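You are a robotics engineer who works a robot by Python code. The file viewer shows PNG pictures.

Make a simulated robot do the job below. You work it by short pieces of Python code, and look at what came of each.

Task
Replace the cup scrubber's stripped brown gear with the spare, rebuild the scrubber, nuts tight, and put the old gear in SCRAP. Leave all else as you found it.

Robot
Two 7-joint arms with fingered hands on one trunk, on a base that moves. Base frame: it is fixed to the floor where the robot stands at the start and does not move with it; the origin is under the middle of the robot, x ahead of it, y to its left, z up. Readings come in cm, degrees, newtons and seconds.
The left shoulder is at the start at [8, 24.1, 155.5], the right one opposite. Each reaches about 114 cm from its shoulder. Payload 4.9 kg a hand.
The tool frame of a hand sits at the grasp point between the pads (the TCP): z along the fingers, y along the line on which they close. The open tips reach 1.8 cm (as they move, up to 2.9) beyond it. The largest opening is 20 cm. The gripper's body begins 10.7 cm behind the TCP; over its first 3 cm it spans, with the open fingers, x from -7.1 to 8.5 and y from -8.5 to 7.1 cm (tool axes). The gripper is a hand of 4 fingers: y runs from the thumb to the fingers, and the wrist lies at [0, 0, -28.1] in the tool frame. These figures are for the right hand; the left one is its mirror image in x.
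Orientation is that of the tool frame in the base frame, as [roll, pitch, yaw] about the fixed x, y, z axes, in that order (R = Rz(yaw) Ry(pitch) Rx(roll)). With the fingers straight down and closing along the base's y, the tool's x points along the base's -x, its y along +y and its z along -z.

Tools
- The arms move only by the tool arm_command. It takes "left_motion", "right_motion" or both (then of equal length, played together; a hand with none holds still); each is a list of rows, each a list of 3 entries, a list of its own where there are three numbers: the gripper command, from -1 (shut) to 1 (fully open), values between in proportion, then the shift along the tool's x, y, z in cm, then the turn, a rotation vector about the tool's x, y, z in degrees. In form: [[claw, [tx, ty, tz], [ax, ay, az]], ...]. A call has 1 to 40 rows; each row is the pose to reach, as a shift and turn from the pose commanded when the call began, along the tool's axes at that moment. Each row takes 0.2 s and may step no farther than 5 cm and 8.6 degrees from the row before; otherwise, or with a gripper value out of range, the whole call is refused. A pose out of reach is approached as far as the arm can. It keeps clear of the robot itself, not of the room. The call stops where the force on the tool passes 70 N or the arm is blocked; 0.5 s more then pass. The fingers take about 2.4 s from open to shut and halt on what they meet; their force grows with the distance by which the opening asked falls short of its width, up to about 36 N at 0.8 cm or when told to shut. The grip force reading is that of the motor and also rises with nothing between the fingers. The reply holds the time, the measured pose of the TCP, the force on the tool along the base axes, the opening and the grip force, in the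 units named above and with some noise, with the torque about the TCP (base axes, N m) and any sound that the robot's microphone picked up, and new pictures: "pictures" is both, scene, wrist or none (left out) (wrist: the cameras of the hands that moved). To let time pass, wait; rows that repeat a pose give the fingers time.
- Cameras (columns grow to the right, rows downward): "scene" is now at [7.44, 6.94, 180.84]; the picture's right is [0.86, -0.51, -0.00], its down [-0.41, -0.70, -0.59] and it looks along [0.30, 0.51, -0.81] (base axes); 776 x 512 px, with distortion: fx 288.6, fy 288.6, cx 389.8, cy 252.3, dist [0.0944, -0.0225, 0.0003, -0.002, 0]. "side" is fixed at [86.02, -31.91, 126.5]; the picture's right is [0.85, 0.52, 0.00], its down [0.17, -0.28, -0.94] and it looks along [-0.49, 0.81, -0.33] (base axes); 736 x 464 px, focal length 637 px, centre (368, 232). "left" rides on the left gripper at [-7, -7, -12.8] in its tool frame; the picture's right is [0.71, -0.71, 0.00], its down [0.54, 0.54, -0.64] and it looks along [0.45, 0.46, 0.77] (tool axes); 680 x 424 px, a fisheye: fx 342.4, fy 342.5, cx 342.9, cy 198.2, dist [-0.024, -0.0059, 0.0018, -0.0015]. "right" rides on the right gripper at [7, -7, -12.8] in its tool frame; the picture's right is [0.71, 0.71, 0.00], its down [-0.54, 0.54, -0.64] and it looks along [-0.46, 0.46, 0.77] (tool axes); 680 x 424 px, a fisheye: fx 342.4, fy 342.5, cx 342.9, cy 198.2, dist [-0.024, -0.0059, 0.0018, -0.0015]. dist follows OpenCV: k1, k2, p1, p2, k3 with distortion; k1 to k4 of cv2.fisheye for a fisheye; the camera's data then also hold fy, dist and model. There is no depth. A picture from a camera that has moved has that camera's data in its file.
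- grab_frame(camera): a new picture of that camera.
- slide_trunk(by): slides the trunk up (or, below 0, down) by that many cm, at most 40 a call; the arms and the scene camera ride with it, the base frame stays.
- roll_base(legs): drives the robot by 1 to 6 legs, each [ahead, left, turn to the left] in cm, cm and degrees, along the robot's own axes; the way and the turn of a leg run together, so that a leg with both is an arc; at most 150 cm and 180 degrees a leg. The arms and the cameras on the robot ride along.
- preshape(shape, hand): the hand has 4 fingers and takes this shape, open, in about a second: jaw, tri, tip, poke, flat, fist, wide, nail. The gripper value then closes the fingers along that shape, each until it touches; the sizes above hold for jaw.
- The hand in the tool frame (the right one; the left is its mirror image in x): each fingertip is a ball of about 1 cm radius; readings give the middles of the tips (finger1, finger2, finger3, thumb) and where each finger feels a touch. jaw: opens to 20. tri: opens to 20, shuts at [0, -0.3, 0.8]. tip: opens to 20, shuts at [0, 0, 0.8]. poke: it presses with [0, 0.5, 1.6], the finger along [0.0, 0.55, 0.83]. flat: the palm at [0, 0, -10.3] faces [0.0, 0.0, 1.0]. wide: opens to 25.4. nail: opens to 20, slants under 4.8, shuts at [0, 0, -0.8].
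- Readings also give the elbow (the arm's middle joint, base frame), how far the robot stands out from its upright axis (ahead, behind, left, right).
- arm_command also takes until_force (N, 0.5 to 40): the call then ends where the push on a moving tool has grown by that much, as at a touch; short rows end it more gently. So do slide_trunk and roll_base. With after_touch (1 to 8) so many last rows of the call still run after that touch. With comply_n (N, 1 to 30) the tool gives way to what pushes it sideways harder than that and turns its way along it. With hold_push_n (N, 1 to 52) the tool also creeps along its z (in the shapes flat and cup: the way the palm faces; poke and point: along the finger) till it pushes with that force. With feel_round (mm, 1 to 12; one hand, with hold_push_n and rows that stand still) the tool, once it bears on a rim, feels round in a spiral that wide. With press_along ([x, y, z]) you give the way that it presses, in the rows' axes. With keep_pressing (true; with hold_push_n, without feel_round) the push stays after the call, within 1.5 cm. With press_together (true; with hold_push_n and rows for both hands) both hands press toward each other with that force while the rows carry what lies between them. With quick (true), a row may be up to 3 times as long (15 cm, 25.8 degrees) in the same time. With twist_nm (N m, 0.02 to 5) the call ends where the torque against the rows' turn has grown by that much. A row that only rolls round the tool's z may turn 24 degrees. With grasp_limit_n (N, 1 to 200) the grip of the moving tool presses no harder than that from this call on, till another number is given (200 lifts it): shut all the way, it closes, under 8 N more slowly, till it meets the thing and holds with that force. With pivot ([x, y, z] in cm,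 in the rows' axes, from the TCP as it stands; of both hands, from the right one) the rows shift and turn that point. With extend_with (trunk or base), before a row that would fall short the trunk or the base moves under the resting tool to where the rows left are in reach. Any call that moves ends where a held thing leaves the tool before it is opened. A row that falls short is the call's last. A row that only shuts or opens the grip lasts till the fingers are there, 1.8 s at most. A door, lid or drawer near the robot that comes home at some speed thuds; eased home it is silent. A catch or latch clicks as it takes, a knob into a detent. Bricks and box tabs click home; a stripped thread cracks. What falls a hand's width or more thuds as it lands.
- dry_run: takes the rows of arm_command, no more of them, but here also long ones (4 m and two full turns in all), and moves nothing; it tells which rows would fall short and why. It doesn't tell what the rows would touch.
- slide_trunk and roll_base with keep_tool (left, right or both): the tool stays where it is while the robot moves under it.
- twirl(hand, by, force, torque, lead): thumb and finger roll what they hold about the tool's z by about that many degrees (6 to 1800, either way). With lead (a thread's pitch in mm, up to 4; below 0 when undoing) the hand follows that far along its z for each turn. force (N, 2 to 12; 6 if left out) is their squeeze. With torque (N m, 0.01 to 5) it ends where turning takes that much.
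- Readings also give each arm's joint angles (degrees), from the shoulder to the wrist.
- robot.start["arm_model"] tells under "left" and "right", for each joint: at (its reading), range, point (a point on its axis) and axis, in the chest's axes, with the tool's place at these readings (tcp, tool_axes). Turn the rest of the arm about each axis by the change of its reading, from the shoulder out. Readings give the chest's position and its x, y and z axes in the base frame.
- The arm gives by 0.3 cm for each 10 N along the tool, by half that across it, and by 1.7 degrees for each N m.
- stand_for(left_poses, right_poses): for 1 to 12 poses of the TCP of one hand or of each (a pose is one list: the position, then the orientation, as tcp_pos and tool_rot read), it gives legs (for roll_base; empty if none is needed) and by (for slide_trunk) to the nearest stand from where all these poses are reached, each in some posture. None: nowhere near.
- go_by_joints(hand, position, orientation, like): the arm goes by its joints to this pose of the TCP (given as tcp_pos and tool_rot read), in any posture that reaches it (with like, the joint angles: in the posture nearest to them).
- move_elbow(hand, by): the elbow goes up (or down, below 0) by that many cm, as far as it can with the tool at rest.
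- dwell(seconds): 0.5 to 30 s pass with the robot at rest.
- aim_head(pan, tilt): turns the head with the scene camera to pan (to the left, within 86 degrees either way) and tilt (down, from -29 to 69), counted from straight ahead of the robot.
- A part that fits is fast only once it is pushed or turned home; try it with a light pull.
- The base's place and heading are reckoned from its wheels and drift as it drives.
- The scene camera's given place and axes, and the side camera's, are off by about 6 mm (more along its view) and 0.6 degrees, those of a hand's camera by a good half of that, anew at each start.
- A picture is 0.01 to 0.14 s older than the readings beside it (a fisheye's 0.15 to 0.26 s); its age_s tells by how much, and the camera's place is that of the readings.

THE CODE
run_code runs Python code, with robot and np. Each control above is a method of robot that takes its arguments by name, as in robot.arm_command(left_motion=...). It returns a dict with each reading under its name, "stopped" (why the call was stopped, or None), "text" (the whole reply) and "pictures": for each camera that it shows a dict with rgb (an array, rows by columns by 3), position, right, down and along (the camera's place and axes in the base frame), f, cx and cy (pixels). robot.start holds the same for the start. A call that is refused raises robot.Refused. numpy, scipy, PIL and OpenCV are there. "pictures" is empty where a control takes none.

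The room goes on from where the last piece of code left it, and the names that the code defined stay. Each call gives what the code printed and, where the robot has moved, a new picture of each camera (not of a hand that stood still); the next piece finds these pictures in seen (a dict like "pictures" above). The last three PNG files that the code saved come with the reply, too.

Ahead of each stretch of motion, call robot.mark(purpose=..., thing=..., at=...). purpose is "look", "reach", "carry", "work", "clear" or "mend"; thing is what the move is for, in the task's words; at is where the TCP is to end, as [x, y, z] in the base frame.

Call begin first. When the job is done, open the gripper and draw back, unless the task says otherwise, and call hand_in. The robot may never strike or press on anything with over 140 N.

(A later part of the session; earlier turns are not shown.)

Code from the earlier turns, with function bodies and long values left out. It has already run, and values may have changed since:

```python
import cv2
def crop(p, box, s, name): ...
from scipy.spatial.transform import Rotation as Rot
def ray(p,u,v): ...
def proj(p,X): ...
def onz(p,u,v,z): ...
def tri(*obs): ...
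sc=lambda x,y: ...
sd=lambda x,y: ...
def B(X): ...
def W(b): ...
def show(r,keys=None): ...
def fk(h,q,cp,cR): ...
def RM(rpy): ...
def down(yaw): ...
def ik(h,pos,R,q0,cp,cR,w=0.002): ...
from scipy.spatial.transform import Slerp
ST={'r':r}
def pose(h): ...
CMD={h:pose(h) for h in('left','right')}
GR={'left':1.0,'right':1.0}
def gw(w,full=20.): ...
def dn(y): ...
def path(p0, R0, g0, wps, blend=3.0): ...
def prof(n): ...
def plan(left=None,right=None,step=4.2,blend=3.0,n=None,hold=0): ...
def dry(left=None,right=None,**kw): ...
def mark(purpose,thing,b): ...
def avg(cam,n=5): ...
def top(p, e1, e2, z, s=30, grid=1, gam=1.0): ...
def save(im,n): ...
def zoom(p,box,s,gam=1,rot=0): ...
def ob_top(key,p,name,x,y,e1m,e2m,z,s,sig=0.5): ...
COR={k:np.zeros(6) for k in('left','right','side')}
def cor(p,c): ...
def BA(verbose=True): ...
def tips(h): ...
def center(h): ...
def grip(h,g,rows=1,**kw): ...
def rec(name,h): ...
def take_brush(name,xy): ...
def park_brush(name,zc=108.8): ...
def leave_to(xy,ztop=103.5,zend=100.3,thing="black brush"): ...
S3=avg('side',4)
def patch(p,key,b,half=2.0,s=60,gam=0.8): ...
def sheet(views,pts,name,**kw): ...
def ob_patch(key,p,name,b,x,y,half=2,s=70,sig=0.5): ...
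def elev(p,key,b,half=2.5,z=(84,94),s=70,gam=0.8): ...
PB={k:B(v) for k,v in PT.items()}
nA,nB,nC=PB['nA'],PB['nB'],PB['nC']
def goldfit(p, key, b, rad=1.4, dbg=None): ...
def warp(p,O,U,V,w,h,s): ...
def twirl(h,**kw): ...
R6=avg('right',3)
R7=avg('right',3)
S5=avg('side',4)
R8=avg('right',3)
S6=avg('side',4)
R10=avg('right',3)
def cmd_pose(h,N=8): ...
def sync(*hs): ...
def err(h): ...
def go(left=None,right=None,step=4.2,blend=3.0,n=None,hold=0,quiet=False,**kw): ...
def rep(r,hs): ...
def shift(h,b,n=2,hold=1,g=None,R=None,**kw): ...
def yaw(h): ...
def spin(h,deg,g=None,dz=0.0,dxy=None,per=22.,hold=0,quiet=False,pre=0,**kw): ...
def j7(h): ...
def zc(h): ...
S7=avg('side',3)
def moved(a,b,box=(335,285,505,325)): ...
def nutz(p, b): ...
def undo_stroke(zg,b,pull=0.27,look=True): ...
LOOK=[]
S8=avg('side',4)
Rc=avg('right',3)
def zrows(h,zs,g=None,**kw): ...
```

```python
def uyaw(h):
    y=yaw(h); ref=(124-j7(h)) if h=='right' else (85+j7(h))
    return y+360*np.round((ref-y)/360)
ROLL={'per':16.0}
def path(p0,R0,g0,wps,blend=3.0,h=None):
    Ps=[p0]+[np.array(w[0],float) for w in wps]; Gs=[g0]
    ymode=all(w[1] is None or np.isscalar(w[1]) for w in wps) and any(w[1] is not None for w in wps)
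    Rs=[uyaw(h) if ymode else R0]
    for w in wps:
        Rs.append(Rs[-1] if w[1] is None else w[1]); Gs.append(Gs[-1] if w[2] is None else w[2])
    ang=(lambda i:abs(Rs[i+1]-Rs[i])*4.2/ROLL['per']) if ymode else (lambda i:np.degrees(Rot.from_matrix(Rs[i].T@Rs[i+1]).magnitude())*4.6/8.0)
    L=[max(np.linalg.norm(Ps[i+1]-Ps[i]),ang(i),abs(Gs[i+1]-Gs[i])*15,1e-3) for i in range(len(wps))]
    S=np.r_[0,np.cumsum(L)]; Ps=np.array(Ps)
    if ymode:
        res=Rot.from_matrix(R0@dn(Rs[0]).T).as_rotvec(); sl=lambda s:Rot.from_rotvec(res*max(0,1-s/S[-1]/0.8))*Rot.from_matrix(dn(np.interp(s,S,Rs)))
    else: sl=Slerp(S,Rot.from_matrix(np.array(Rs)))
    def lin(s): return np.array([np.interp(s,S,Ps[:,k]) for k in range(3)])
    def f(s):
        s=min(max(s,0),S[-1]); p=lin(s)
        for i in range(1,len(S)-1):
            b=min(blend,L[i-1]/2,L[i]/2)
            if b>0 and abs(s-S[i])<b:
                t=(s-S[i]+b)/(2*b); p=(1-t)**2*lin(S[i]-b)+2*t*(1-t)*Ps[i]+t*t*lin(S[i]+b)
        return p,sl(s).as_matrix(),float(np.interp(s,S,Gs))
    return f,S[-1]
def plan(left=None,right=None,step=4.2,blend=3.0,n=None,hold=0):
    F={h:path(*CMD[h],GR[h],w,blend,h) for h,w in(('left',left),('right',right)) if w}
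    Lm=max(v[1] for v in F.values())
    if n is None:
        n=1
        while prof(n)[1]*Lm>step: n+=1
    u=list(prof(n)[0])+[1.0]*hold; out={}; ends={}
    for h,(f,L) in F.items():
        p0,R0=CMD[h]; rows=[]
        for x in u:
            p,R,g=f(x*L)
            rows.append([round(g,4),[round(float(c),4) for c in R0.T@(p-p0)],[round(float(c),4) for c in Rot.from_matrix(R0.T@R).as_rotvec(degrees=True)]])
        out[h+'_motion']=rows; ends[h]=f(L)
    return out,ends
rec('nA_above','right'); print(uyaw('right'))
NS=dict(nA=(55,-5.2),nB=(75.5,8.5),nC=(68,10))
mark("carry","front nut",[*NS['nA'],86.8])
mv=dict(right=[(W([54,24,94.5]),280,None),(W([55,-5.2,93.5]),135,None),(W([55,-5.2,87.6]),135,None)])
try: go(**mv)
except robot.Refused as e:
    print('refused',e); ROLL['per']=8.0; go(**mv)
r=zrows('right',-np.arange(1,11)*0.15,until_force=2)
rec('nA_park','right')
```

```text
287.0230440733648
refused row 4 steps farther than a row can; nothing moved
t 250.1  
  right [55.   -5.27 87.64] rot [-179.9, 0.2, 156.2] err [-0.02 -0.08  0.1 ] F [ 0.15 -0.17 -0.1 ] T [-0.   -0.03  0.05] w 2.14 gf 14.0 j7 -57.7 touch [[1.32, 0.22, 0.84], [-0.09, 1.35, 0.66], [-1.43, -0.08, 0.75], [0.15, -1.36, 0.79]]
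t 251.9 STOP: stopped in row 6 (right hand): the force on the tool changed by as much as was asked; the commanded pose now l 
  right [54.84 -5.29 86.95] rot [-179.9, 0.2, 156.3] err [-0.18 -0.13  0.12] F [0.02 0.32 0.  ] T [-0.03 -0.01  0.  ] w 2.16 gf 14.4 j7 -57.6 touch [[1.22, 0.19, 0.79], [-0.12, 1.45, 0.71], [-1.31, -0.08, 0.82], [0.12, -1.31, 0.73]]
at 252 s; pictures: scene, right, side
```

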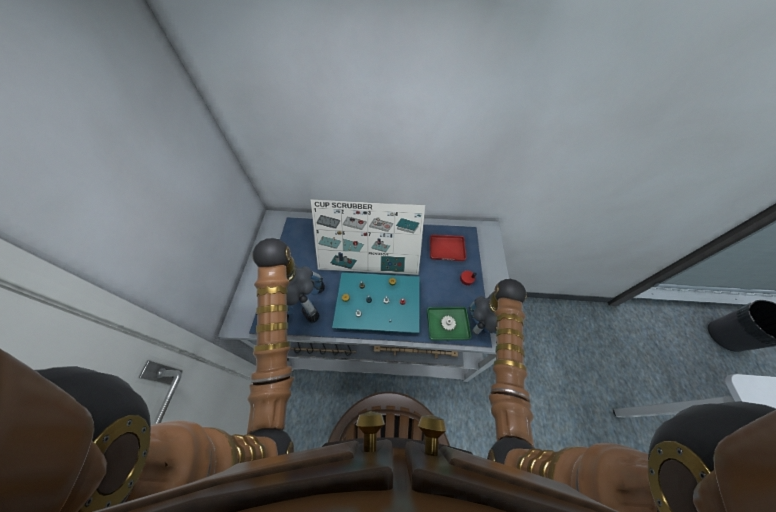

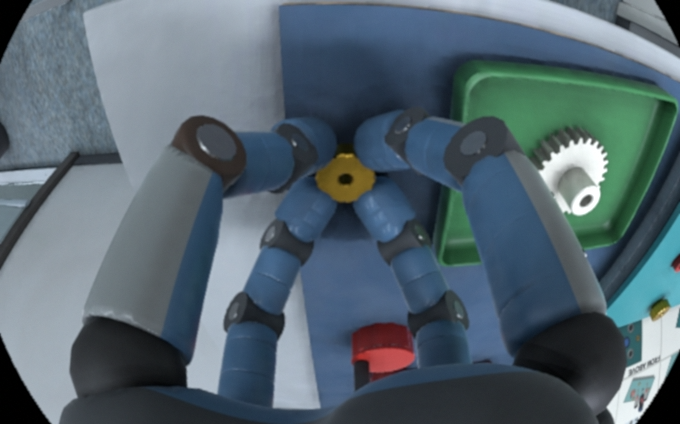

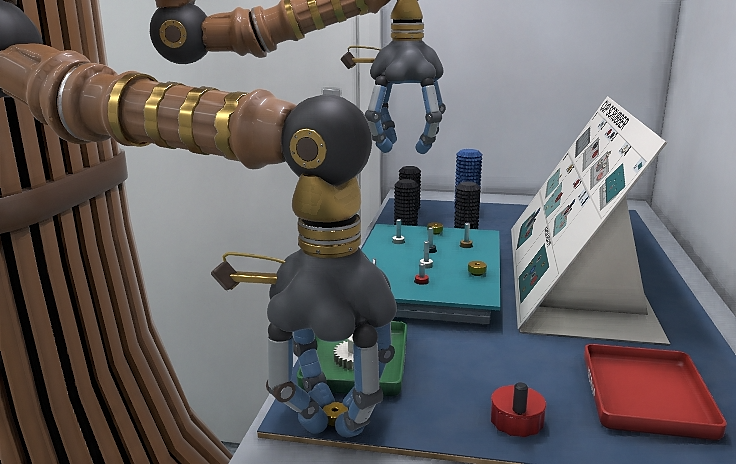

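```python
def to_nut(b,y0,y1,name):
    c=B(CMD['right'][0])
    mark("clear","nut",[c[0],c[1],95]); grip('right',gw(3.9),rows=2)
    mark("reach",name,[b[0],b[1],90.92])
    go(right=[(W([c[0],c[1],95.5]),y0,None),(W([b[0],b[1],96]),y1,gw(4.1)),(W([b[0],b[1],91.6]),y1,None)],blend=2.5)
    p=avg('right',3); print('nut seen at',goldfit(p,'right',b)); return p
Rd=to_nut(nB,135,-42,"back nut")
```

```text
t 253.2  
  right [54.83 -5.29 86.96] rot [-179.9, 0.2, 156.3] err [-0.19 -0.12  0.13] F [-0.14 -0.11  0.2 ] T [-0.01 -0.04  0.01] w 3.85 gf 0.0 j7 -57.6 touch None
  centre [-0.02  0.04  0.  ] [54.87 -5.28 86.96] 3.78 3.79
t 260.0  
  right [69.36 28.62 91.55] rot [-180.0, 0.2, -20.6] err [-0.01  0.01 -0.13] F [ 0.32 -0.02 -0.8 ] T [-0.01  0.    0.02] w 3.98 gf 0.0 j7 159.7 touch None
nut seen at [69.475 28.576  1.422]
at 260 s; pictures: scene, right, side
```

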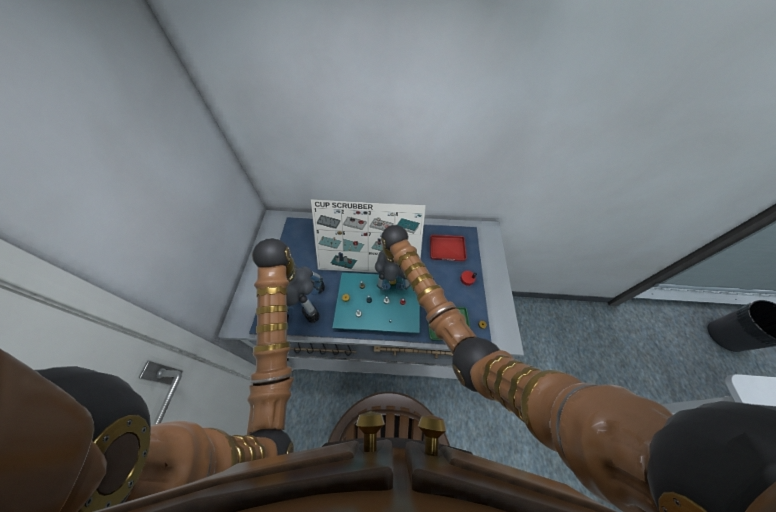

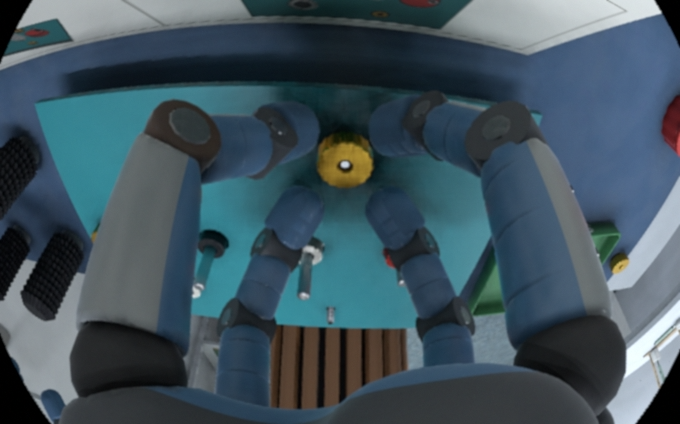

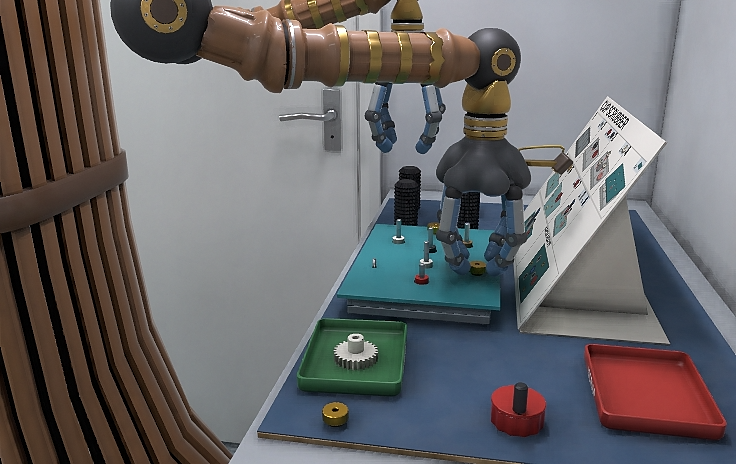

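```python
mark("work","back nut",[nB[0],nB[1],90.9])
shift('right',[nB[0],nB[1],90.95],n=2,hold=1)
r=grip('right',-1,rows=3,grasp_limit_n=22)
TQ=[]
for i in range(6):
    r=spin('right',-2.5,hold=1,quiet=True); TQ.append((r['right_tool_rot'][2],r['right_ft_torque'][2],r['right_contact_force'][2],r['right_fingertips'][1][0],r['right_fingertips'][3][0]))
    print(TQ[-1],{k:v for k,v in r.items() if 'sound' in k or 'hear' in k})
    if i>1 and abs(TQ[-1][1])<0.5*max(abs(t[1]) for t in TQ): break
rep(r,['right'])
```

```text
t 260.7  
  right [69.43 28.62 91.03] rot [-180.0, 0.2, -20.7] err [ 0.05 -0.02  0.08] F [-0.36  0.46 -0.2 ] T [ 0.01 -0.04  0.01] w 3.98 gf 0.1 j7 159.8 touch None
t 262.4  
  right [69.37 28.63 90.79] rot [-179.9, 0.2, -20.6] err [-0.01 -0.01 -0.16] F [0.64 0.43 0.34] T [ 0.05 -0.03  0.05] w 2.29 gf 22.2 j7 159.7 touch [[1.35, 0.27, 0.62], [-0.31, 1.43, 0.74], [-1.28, -0.2, 0.67], [0.1, -1.32, 0.73]]
  centre [0.01 0.06 0.  ] [69.34 28.58 90.79] 1.84 1.89
(-18.3, -0.06, 0.0, -0.21, 0.07) {}
(-15.7, -0.05, 0.5, 0.02, -0.04) {}
(-13.3, -0.05, -0.4, 0.11, -0.04) {}
(-10.8, 0.01, 0.6, 0.05, -0.04) {}
t 265.5  
  right [69.35 28.67 90.81] rot [179.9, 0.3, -10.8] err [-0.03  0.02 -0.09] F [0.94 0.49 0.6 ] T [0.04 0.   0.01] w 2.28 gf 22.3 j7 150.4 touch [[1.27, 0.01, 0.71], [-0.1, 1.38, 0.72], [-1.29, -0.02, 0.68], [0.14, -1.28, 0.84]]
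at 266 s; pictures: scene, right, side
```

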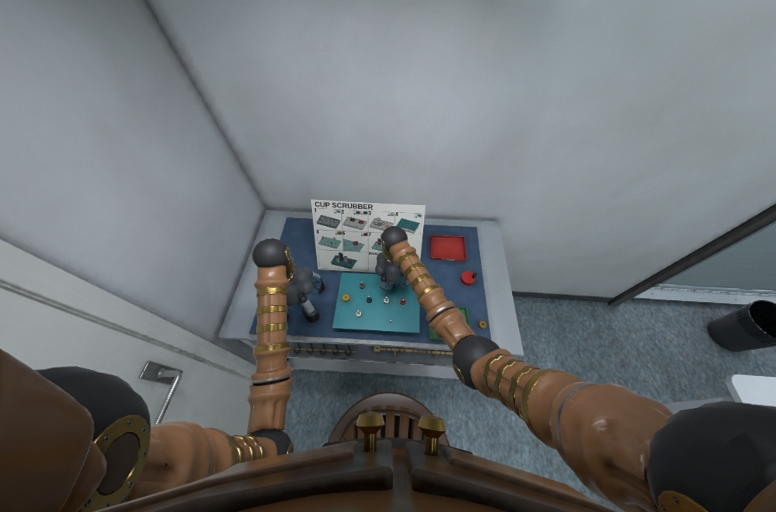

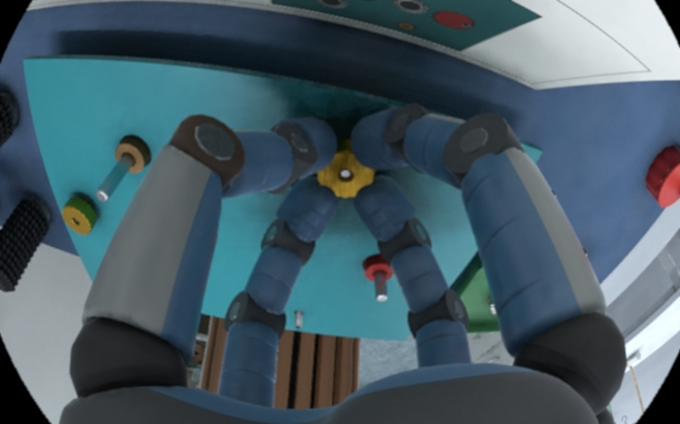

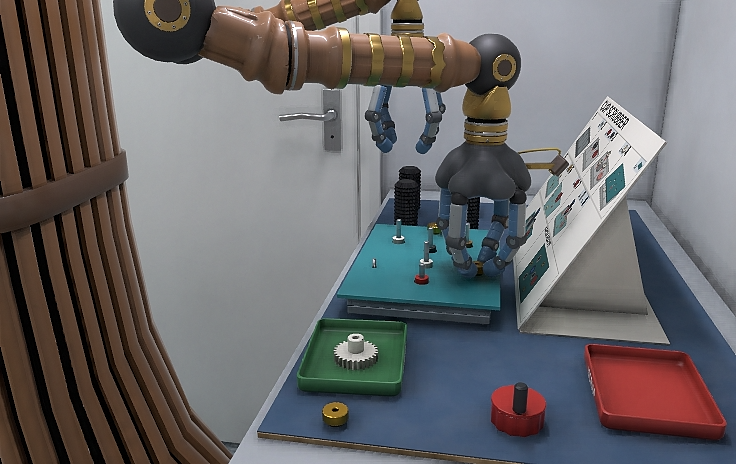

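```python
def undo_rest(b,z0,name,n=3):
    for k in range(n):
        zg=z0+0.09*(k+1)
        spin('right',163-j7('right'),g=gw(3.9),dz=zg-zc('right'),pre=1,quiet=True)
        r=spin('right',-163-j7('right'),g=-1,dz=0.08 if k<n-1 else 0.15,pre=2,hold=0,grasp_limit_n=14)
        if r['stopped'] or abs(r['right_contact_force'][2])>8: return None
    rec(name+'_thread','right')
    r=zrows('right',[.1,.2,.3,.4,.5,.7,1.0,1.4,1.8,2.2],until_force=3)
    return r
mark("work","back nut",[nB[0],nB[1],93.5])
r=spin('right',-163-j7('right'),dz=0.08)
r=undo_rest(nB,90.93,'nB')
```

```text
t 269.4  
  right [69.38 28.63 91.06] rot [179.9, 0.2, -57.2] err [ 0.03 -0.04  0.1 ] F [2.49 2.25 0.  ] T [ 0.04 -0.04  0.01] w 2.25 gf 22.4 j7 -143.4 touch [[1.3, 0.1, 0.64], [-0.12, 1.4, 0.65], [-1.42, -0.03, 0.69], [0.1, -1.3, 0.88]]
t 280.3  
  right [69.46 28.54 91.11] rot [179.9, 0.0, -56.9] err [ 0.11 -0.13 -0.03] F [-1.63 -0.87  0.6 ] T [ 0.02  0.02 -0.03] w 2.19 gf 9.7 j7 -144.1 touch [[1.22, 0.02, 0.82], [-0.02, 1.31, 0.8], [-1.3, 0.02, 0.74], [0.05, -1.34, 0.75]]
t 290.3  
  right [69.44 28.52 91.17] rot [179.8, 0.0, -56.7] err [ 0.1  -0.13  0.04] F [ 1.16  1.05 -2.5 ] T [ 0.01 -0.03 -0.03] w 2.1 gf 14.1 j7 -144.3 touch [[1.34, -0.06, 0.71], [-0.04, 1.44, 0.73], [-1.33, -0.03, 0.81], [-0.1, -1.32, 0.76]]
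t 300.5  
  right [69.45 28.54 91.42] rot [-179.9, 0.1, -57.2] err [ 0.08 -0.11  0.05] F [0.03 1.17 0.6 ] T [0.05 0.   0.02] w 2.23 gf 9.5 j7 -143.7 touch [[1.25, -0.22, 0.75], [0.2, 1.45, 0.74], [-1.32, 0.09, 0.79], [-0.15, -1.25, 0.81]]
t 303.0  
  right [69.32 28.56 93.64] rot [-180.0, 0.2, -57.5] err [-0.04 -0.07  0.05] F [ 0.47  1.21 -0.7 ] T [0.   0.03 0.01] w 2.16 gf 9.6 j7 -143.0 touch [[1.25, -0.22, 0.67], [0.09, 1.39, 0.75], [-1.32, 0.23, 0.95], [-0.1, -1.36, 0.81]]
at 303 s; pictures: scene, right, side
```

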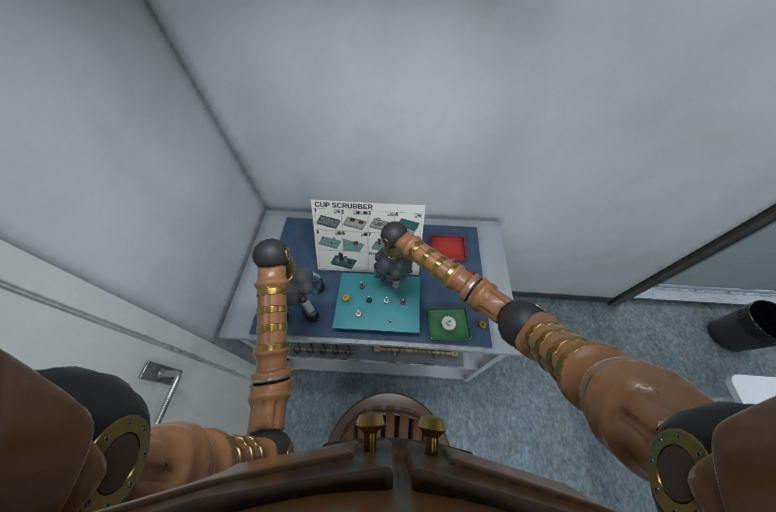

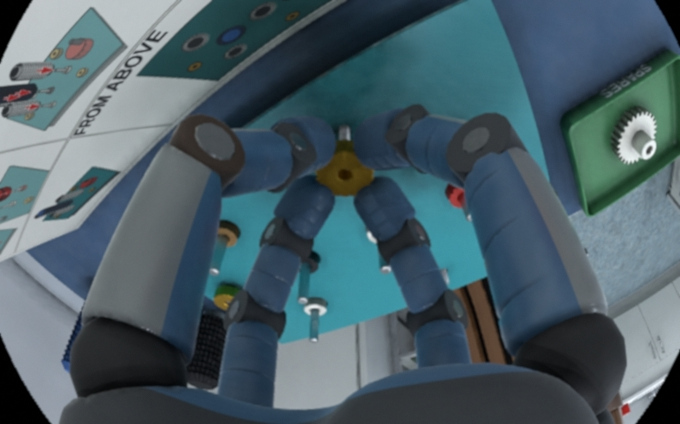

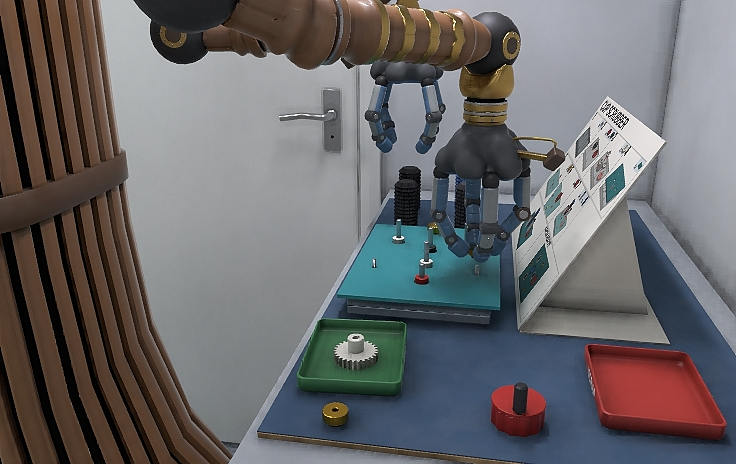

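```python
rec('nB_above','right'); sync()
mark("carry","back nut",[*NS['nB'],86.9])
go(right=[(W([69.4,25,95]),275,None),(W([74,11,94.5]),150,None),(W([75.5,8.5,91]),135,None),(W([75.5,8.5,87.5]),135,None)],left=[(W([55,72,105]),45,None)])
r=zrows('right',-np.arange(1,9)*0.15,until_force=2)
rec('nB_park','right')
```

```text
t 308.1  
  left [ 54.94  72.07 105.06] rot [-180.0, -0.1, 66.2] err [-0.03  0.07  0.03] F [-0.2  -0.24 -0.6 ] T [ 0.   -0.02 -0.02] w 6.97 gf 0.0 j7 -72.6 touch None
  right [75.69  8.58 87.49] rot [-179.9, 0.3, 156.5] err [ 0.18  0.06 -0.04] F [0.72 0.47 0.1 ] T [0.02 0.02 0.01] w 2.16 gf 9.8 j7 -29.9 touch [[1.25, -0.08, 0.65], [0.13, 1.48, 0.72], [-1.26, 0.05, 0.84], [-0.15, -1.13, 0.81]]
t 309.4 STOP: stopped in row 4 (right hand): the force on the tool changed by as much as was asked; the commanded pose now l 
  right [75.53  8.51 87.15] rot [180.0, 0.2, 156.6] err [-0.03 -0.01 -0.13] F [ 0.4  -0.91 -0.9 ] T [-0.01 -0.01  0.04] w 2.12 gf 11.2 j7 -29.9 touch [[1.32, -0.18, 0.66], [0.05, 1.39, 0.8], [-1.24, 0.15, 0.79], [-0.04, -1.29, 0.79]]
at 309 s; pictures: scene, right, left, side
```

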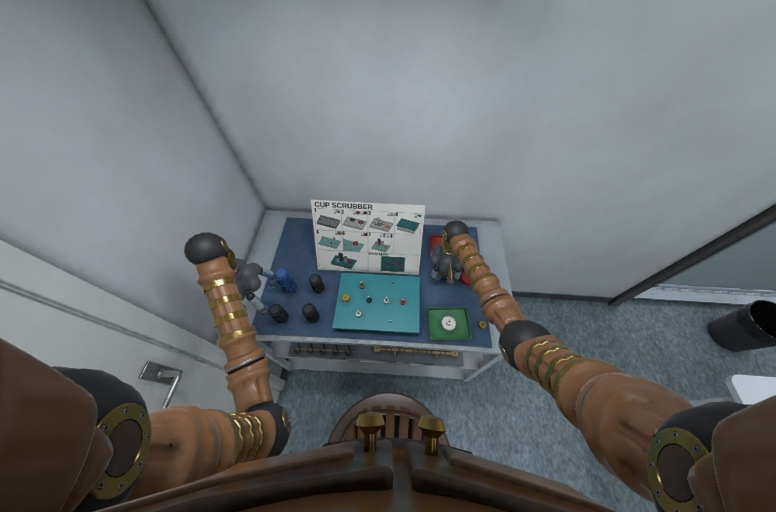

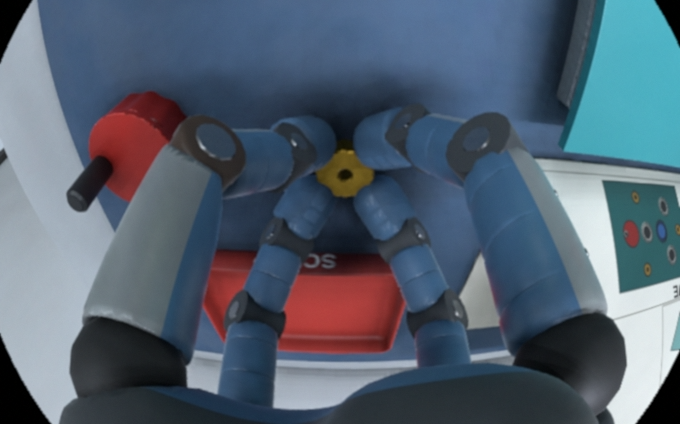

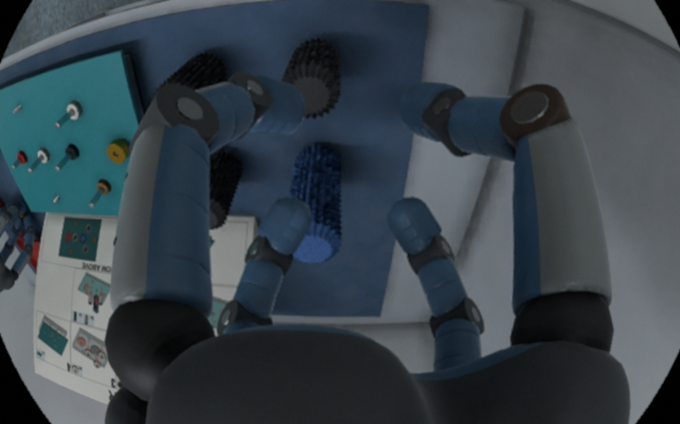

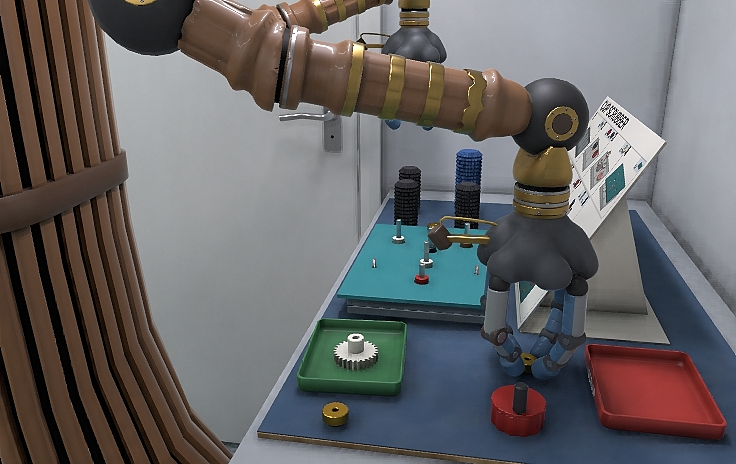

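```python
c=B(CMD['right'][0])
mark("clear","back nut",[c[0],c[1],95]); grip('right',gw(3.9),rows=2)
mark("reach","left nut",[nC[0],nC[1],90.95])
go(right=[(W([c[0],c[1],95.5]),135,None),(W([66,18,96.5]),90,None),(W([nC[0],nC[1],96.5]),-5,gw(4.0)),(W([nC[0],nC[1],91.6]),-5,None)],blend=2.5)
Re=avg('right',3); print('nut seen at',goldfit(Re,'right',nC))
```

```text
t 310.7  
  right [75.53  8.51 87.16] rot [180.0, 0.2, 156.6] err [-0.03 -0.01 -0.12] F [-0.21 -0.11  0.36] T [ 0.01 -0.07  0.01] w 4.05 gf 0.0 j7 -29.9 touch None
  centre [ 0.   -0.07  0.  ] [75.48  8.46 87.16] 3.99 3.9
t 315.9  
  right [61.9  46.12 91.4 ] rot [179.9, 0.1, 16.4] err [-0.05 -0.02 -0.08] F [0.24 0.34 0.2 ] T [-0.02 -0.    0.  ] w 4.09 gf 0.0 j7 145.8 touch None
nut seen at [62.117 46.283  1.421]
at 316 s; pictures: scene, right, side
```

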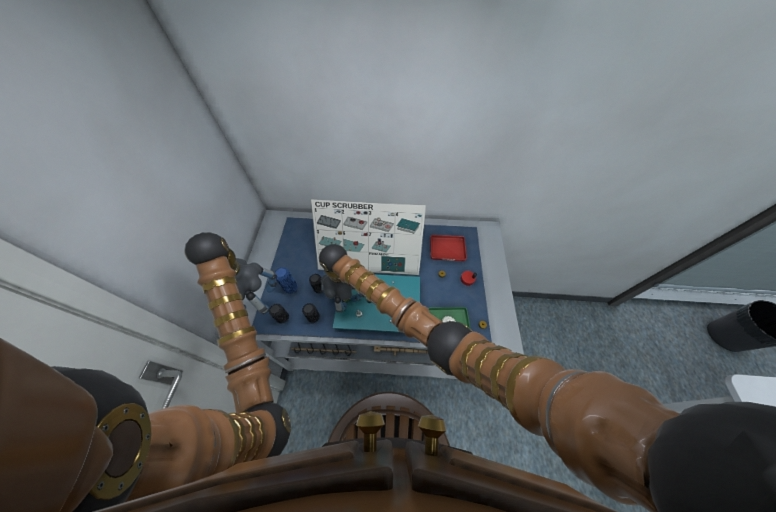

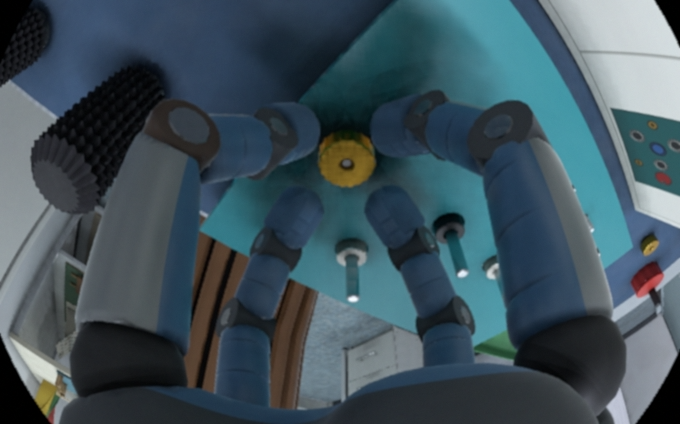

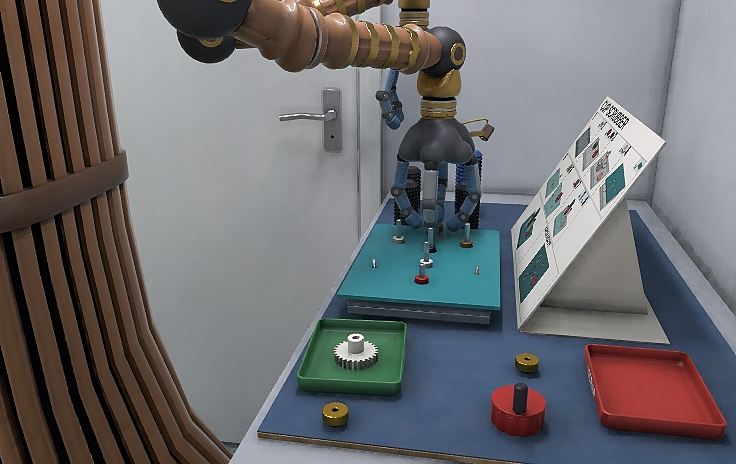

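```python
mark("work","left nut",[62.02,46.22,93.5])
shift('right',[62.02,46.22,90.97],n=2,hold=1)
r=grip('right',-1,rows=3,grasp_limit_n=18)
r=spin('right',-300,dz=0.08)
ok=not r['stopped'] and abs(r['right_contact_force'][2])<8
for k in range(3):
    if not ok: break
    spin('right',312 if k==0 else 315,g=gw(3.9),dz=90.95+0.09*(k+1)-zc('right'),pre=1,quiet=True)
    r=spin('right',-315,g=-1,dz=0.08 if k<2 else 0.15,pre=2,grasp_limit_n=14)
    ok=not r['stopped'] and abs(r['right_contact_force'][2])<8
if ok:
    rec('nC_thread','right')
    r=zrows('right',[.1,.2,.3,.4,.5,.7,1.0,1.4,1.8,2.2],until_force=3)
```

```text
t 316.7  
  right [62.01 46.24 90.96] rot [-180.0, 0.1, 16.4] err [-0.01  0.02  0.  ] F [-0.37 -0.39 -0.9 ] T [ 0.05 -0.01  0.03] w 4.09 gf 0.1 j7 145.7 touch None
t 318.6  
  right [61.84 46.12 90.9 ] rot [179.9, 0.1, 16.3] err [-0.19 -0.1  -0.06] F [-0.18 -0.1   0.44] T [-0.01  0.05 -0.01] w 2.47 gf 12.4 j7 145.7 touch [[1.37, -0.2, 0.76], [0.22, 1.49, 0.79], [-1.33, 0.17, 0.71], [-0.26, -1.29, 0.67]]
  centre [0.06 0.08 0.  ] [61.89 46.04 90.9 ] 2.08 2.21
t 322.3  
  right [62.01 46.18 90.99] rot [179.6, -0.4, -43.5] err [ 0.01 -0.03 -0.08] F [-2.08 -1.76 -3.1 ] T [ 0.03  0.07 -0.01] w 2.47 gf 17.8 j7 -132.4 touch [[1.41, -0.02, 0.65], [0.2, 1.37, 0.73], [-1.32, 0.16, 0.79], [-0.07, -1.34, 0.62]]
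t 332.8  
  right [61.98 46.1  91.04] rot [179.9, -0.2, -40.3] err [-0.02 -0.1  -0.08] F [-1.24 -2.63 -0.5 ] T [-0.02  0.02  0.01] w 2.5 gf 13.6 j7 -135.7 touch [[1.32, -0.07, 0.66], [0.29, 1.45, 0.73], [-1.29, 0.09, 0.67], [-0.09, -1.14, 0.71]]
t 342.9  
  right [62.15 46.12 91.17] rot [179.7, -0.2, -40.3] err [ 0.16 -0.12 -0.03] F [ 3.84 -3.64  0.4 ] T [-0.03 -0.03 -0.01] w 2.08 gf 13.7 j7 -135.6 touch [[1.34, -0.06, 0.7], [0.13, 1.51, 0.82], [-1.37, 0.03, 0.66], [-0.1, -1.1, 0.82]]
t 353.8  
  right [62.11 46.21 91.48] rot [180.0, -0.4, -40.2] err [ 0.12 -0.06  0.07] F [ 0.07 -1.74  0.6 ] T [0.02 0.02 0.01] w 2.13 gf 14.6 j7 -135.3 touch [[1.21, 0.04, 0.79], [0.07, 1.39, 0.81], [-1.38, 0.11, 0.73], [0.05, -1.2, 0.73]]
t 355.3 STOP: stopped in row 5 (right hand): the force on the tool changed by as much as was asked; the commanded pose now l 
  right [62.11 46.22 91.58] rot [180.0, -0.2, -40.6] err [ 0.11 -0.03 -0.07] F [-0.82 -1.29 -1.3 ] T [-0.01  0.01  0.  ] w 2.11 gf 14.2 j7 -134.9 touch [[1.31, -0.19, 0.83], [0.12, 1.5, 0.69], [-1.26, 0.07, 0.78], [-0.01, -1.24, 0.65]]
at 355 s; pictures: scene, right, side
```

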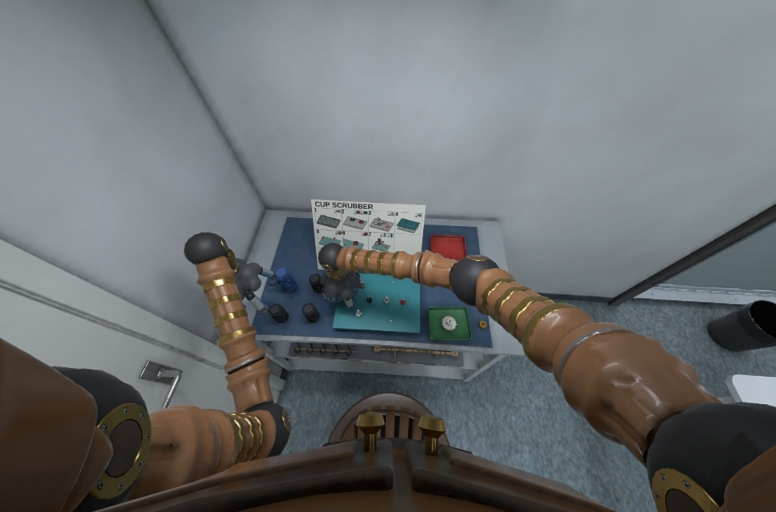

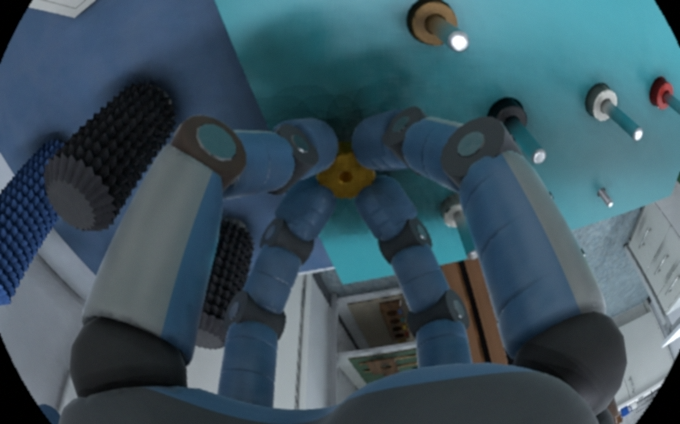

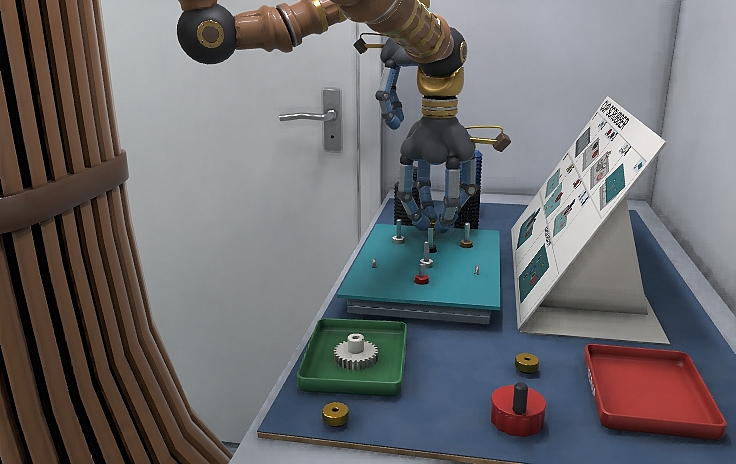

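```python
r=spin('right',-32,dz=0.1,per=8,hold=1)
r=zrows('right',[.1,.2,.3,.4,.5,.7,1.0,1.4,1.8,2.0],until_force=3.5)
```

```text
t 357.2  
  right [62.07 46.17 91.72] rot [179.9, -0.1, -8.6] err [ 0.08 -0.08 -0.02] F [-0.98 -0.05  0.3 ] T [ 0.    0.01 -0.03] w 2.12 gf 14.6 j7 -164.8 touch [[1.19, -0.1, 0.79], [0.14, 1.4, 0.85], [-1.38, 0.06, 0.79], [0.03, -1.2, 0.68]]
t 359.5  
  right [62.03 46.23 93.72] rot [179.9, -0.1, -8.7] err [ 0.03 -0.02 -0.03] F [-0.44 -0.58 -1.2 ] T [ 0.04  0.01 -0.01] w 2.12 gf 14.0 j7 -163.6 touch [[1.25, -0.06, 0.77], [0.13, 1.43, 0.81], [-1.34, 0.02, 0.82], [0.05, -1.21, 0.71]]
at 360 s; pictures: scene, right, side
```

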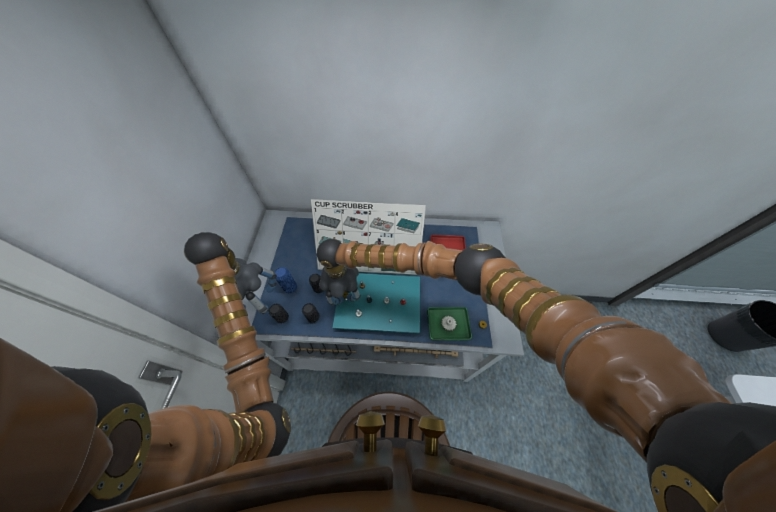

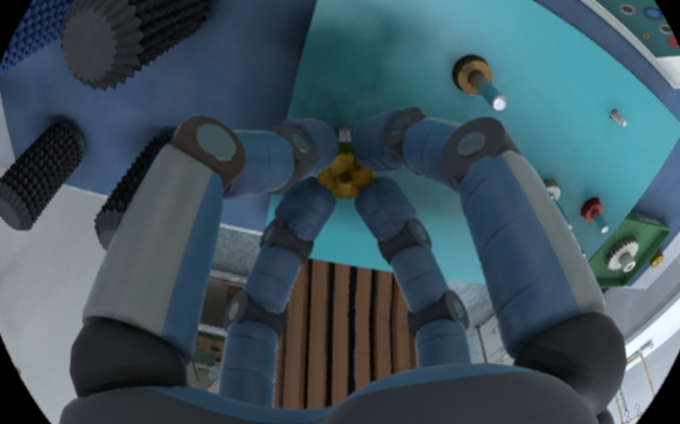

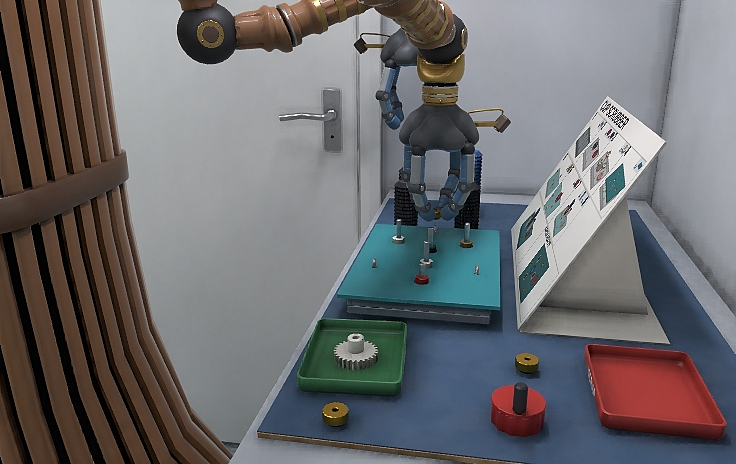

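```python
rec('nC_above','right'); sync()
print(uyaw('right'),B(ST['r']['right_elbow']))
mark("carry","left nut",[*NS['nC'],86.9])
mv=dict(right=[(W([62.1,46.2,96.8]),330,None),(W([66,16,96.5]),240,None),(W([68,10,93]),225,None),(W([68,10,87.6]),225,None)],left=[(W([56,70,105.5]),45,None),(W([60,46,105]),88.6,None)])
go(**mv,blend=2.5)
r=zrows('right',-np.arange(1,9)*0.15,until_force=2)
rec('nC_park','right'); print(B(ST['r']['right_elbow']))
```

```text
330.0375962238467 [ 49.2    9.83 137.62]
t 364.5  
  left [ 60.01  46.06 105.05] rot [180.0, -0.2, 109.8] err [-0.02  0.06  0.1 ] F [-0.02 -0.32 -0.1 ] T [ 0.   -0.02  0.02] w 6.97 gf 0.1 j7 6.1 touch None
  right [68.12  9.92 87.61] rot [179.9, -0.1, -113.8] err [ 0.07 -0.07  0.06] F [ 0.19 -0.07 -0.6 ] T [ 0.   -0.02  0.02] w 2.12 gf 13.7 j7 -98.6 touch [[1.28, -0.12, 0.82], [0.14, 1.41, 0.74], [-1.43, 0.02, 0.74], [-0.02, -1.22, 0.66]]
t 366.1 STOP: stopped in row 5 (right hand): the force on the tool changed by as much as was asked; the commanded pose now l 
  right [68.14  9.92 87.12] rot [179.9, -0.1, -113.7] err [ 0.09 -0.09  0.07] F [-1.34 -0.12  0.5 ] T [-0.01  0.03 -0.02] w 2.13 gf 13.8 j7 -98.7 touch [[1.24, -0.06, 0.82], [0.12, 1.41, 0.78], [-1.28, -0.01, 0.76], [0.06, -1.13, 0.71]]
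[ 35.09 -11.36 129.11]
at 366 s; pictures: scene, right, left, side
```

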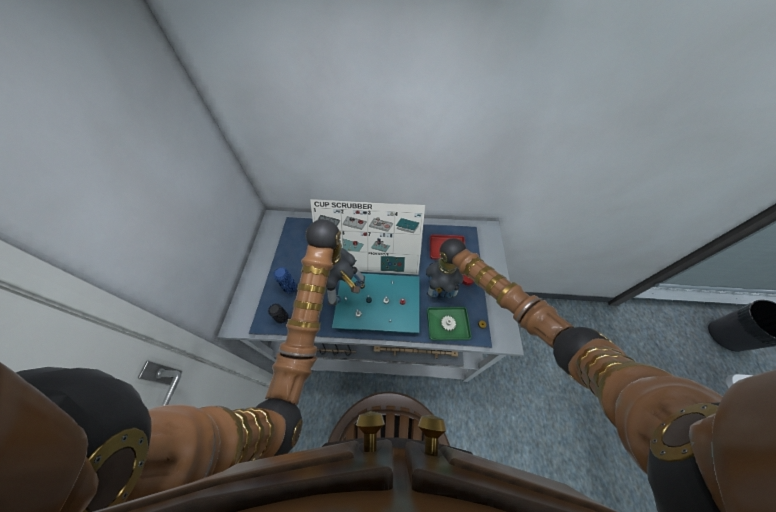

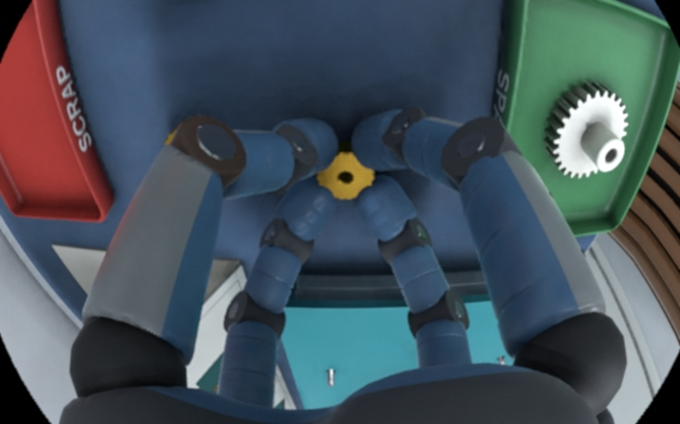

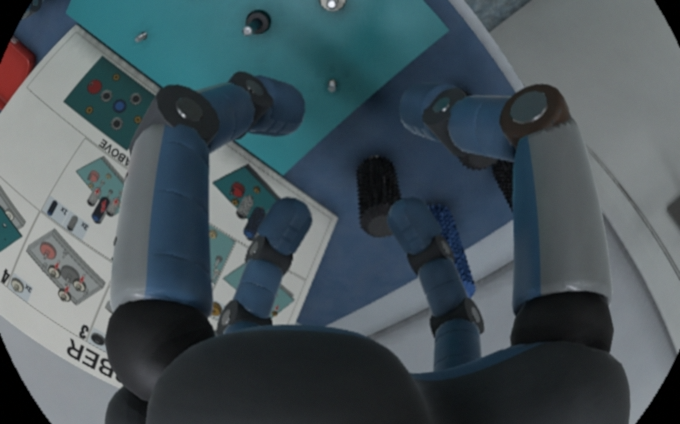

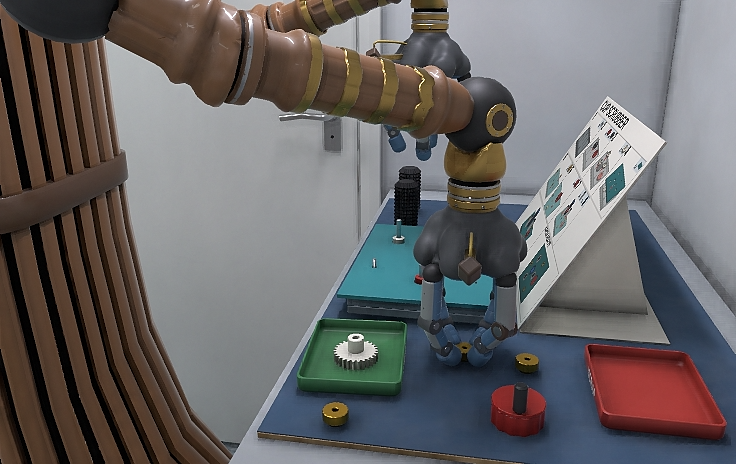

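```python
c=B(CMD['right'][0])
mark("clear","left nut",[64,0,108]); grip('right',gw(3.9),rows=2)
go(right=[(W([c[0],c[1],93]),225,None),(W([64,0,108]),222,gw(16))])
mark("reach","cover",[61.6,29,96])
r=robot.preshape(shape='wide',hand='left'); ST['r']=r; GR['left']=1.0; sync('left'); rep(r,['left']); print(*tips('left'))
```

```text
t 367.7  
  right [68.14  9.92 87.09] rot [179.9, -0.1, -113.8] err [ 0.09 -0.09  0.04] F [-0.35 -0.05  0.43] T [-0.01  0.   -0.04] w 3.85 gf 0.1 j7 -98.7 touch None
  centre [ 0.04 -0.03  0.  ] [68.13  9.87 87.09] 3.96 3.81
cmd_pose: poor fit 8 11372.198365614535
t 370.1  
  right [ 64.13  -0.14 107.87] rot [-179.9, 0.0, -116.3] err [ 0.23 -0.09 -0.06] F [-0.05 -0.41 -0.4 ] T [-0.04 -0.01  0.03] w 10.66 gf 0.0 j7 -96.5 touch None
cmd_pose: poor fit 8 846.5913133798574
t 371.4  
  left [ 60.03  46.01 105.05] rot [180.0, -0.3, 109.8] err [ 0.13  0.01 -0.15] F [-0.29 -1.28  0.3 ] T [-0.03 -0.01 -0.01] w 20.75 gf 0.1 j7 6.1 touch None
[[-1.366e+01 -1.000e-02 -8.000e-01]
 [ 3.000e-02  1.352e+01 -8.000e-01]
 [ 1.368e+01  2.000e-02 -7.500e-01]
 [ 6.000e-02 -1.259e+01 -3.900e-01]] [[ 59.66  32.35 105.78]
 [ 73.55  45.68 105.85]
 [ 60.41  59.68 105.87]
 [ 47.45  46.39 105.44]]
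at 372 s; pictures: scene, right, left, side
```

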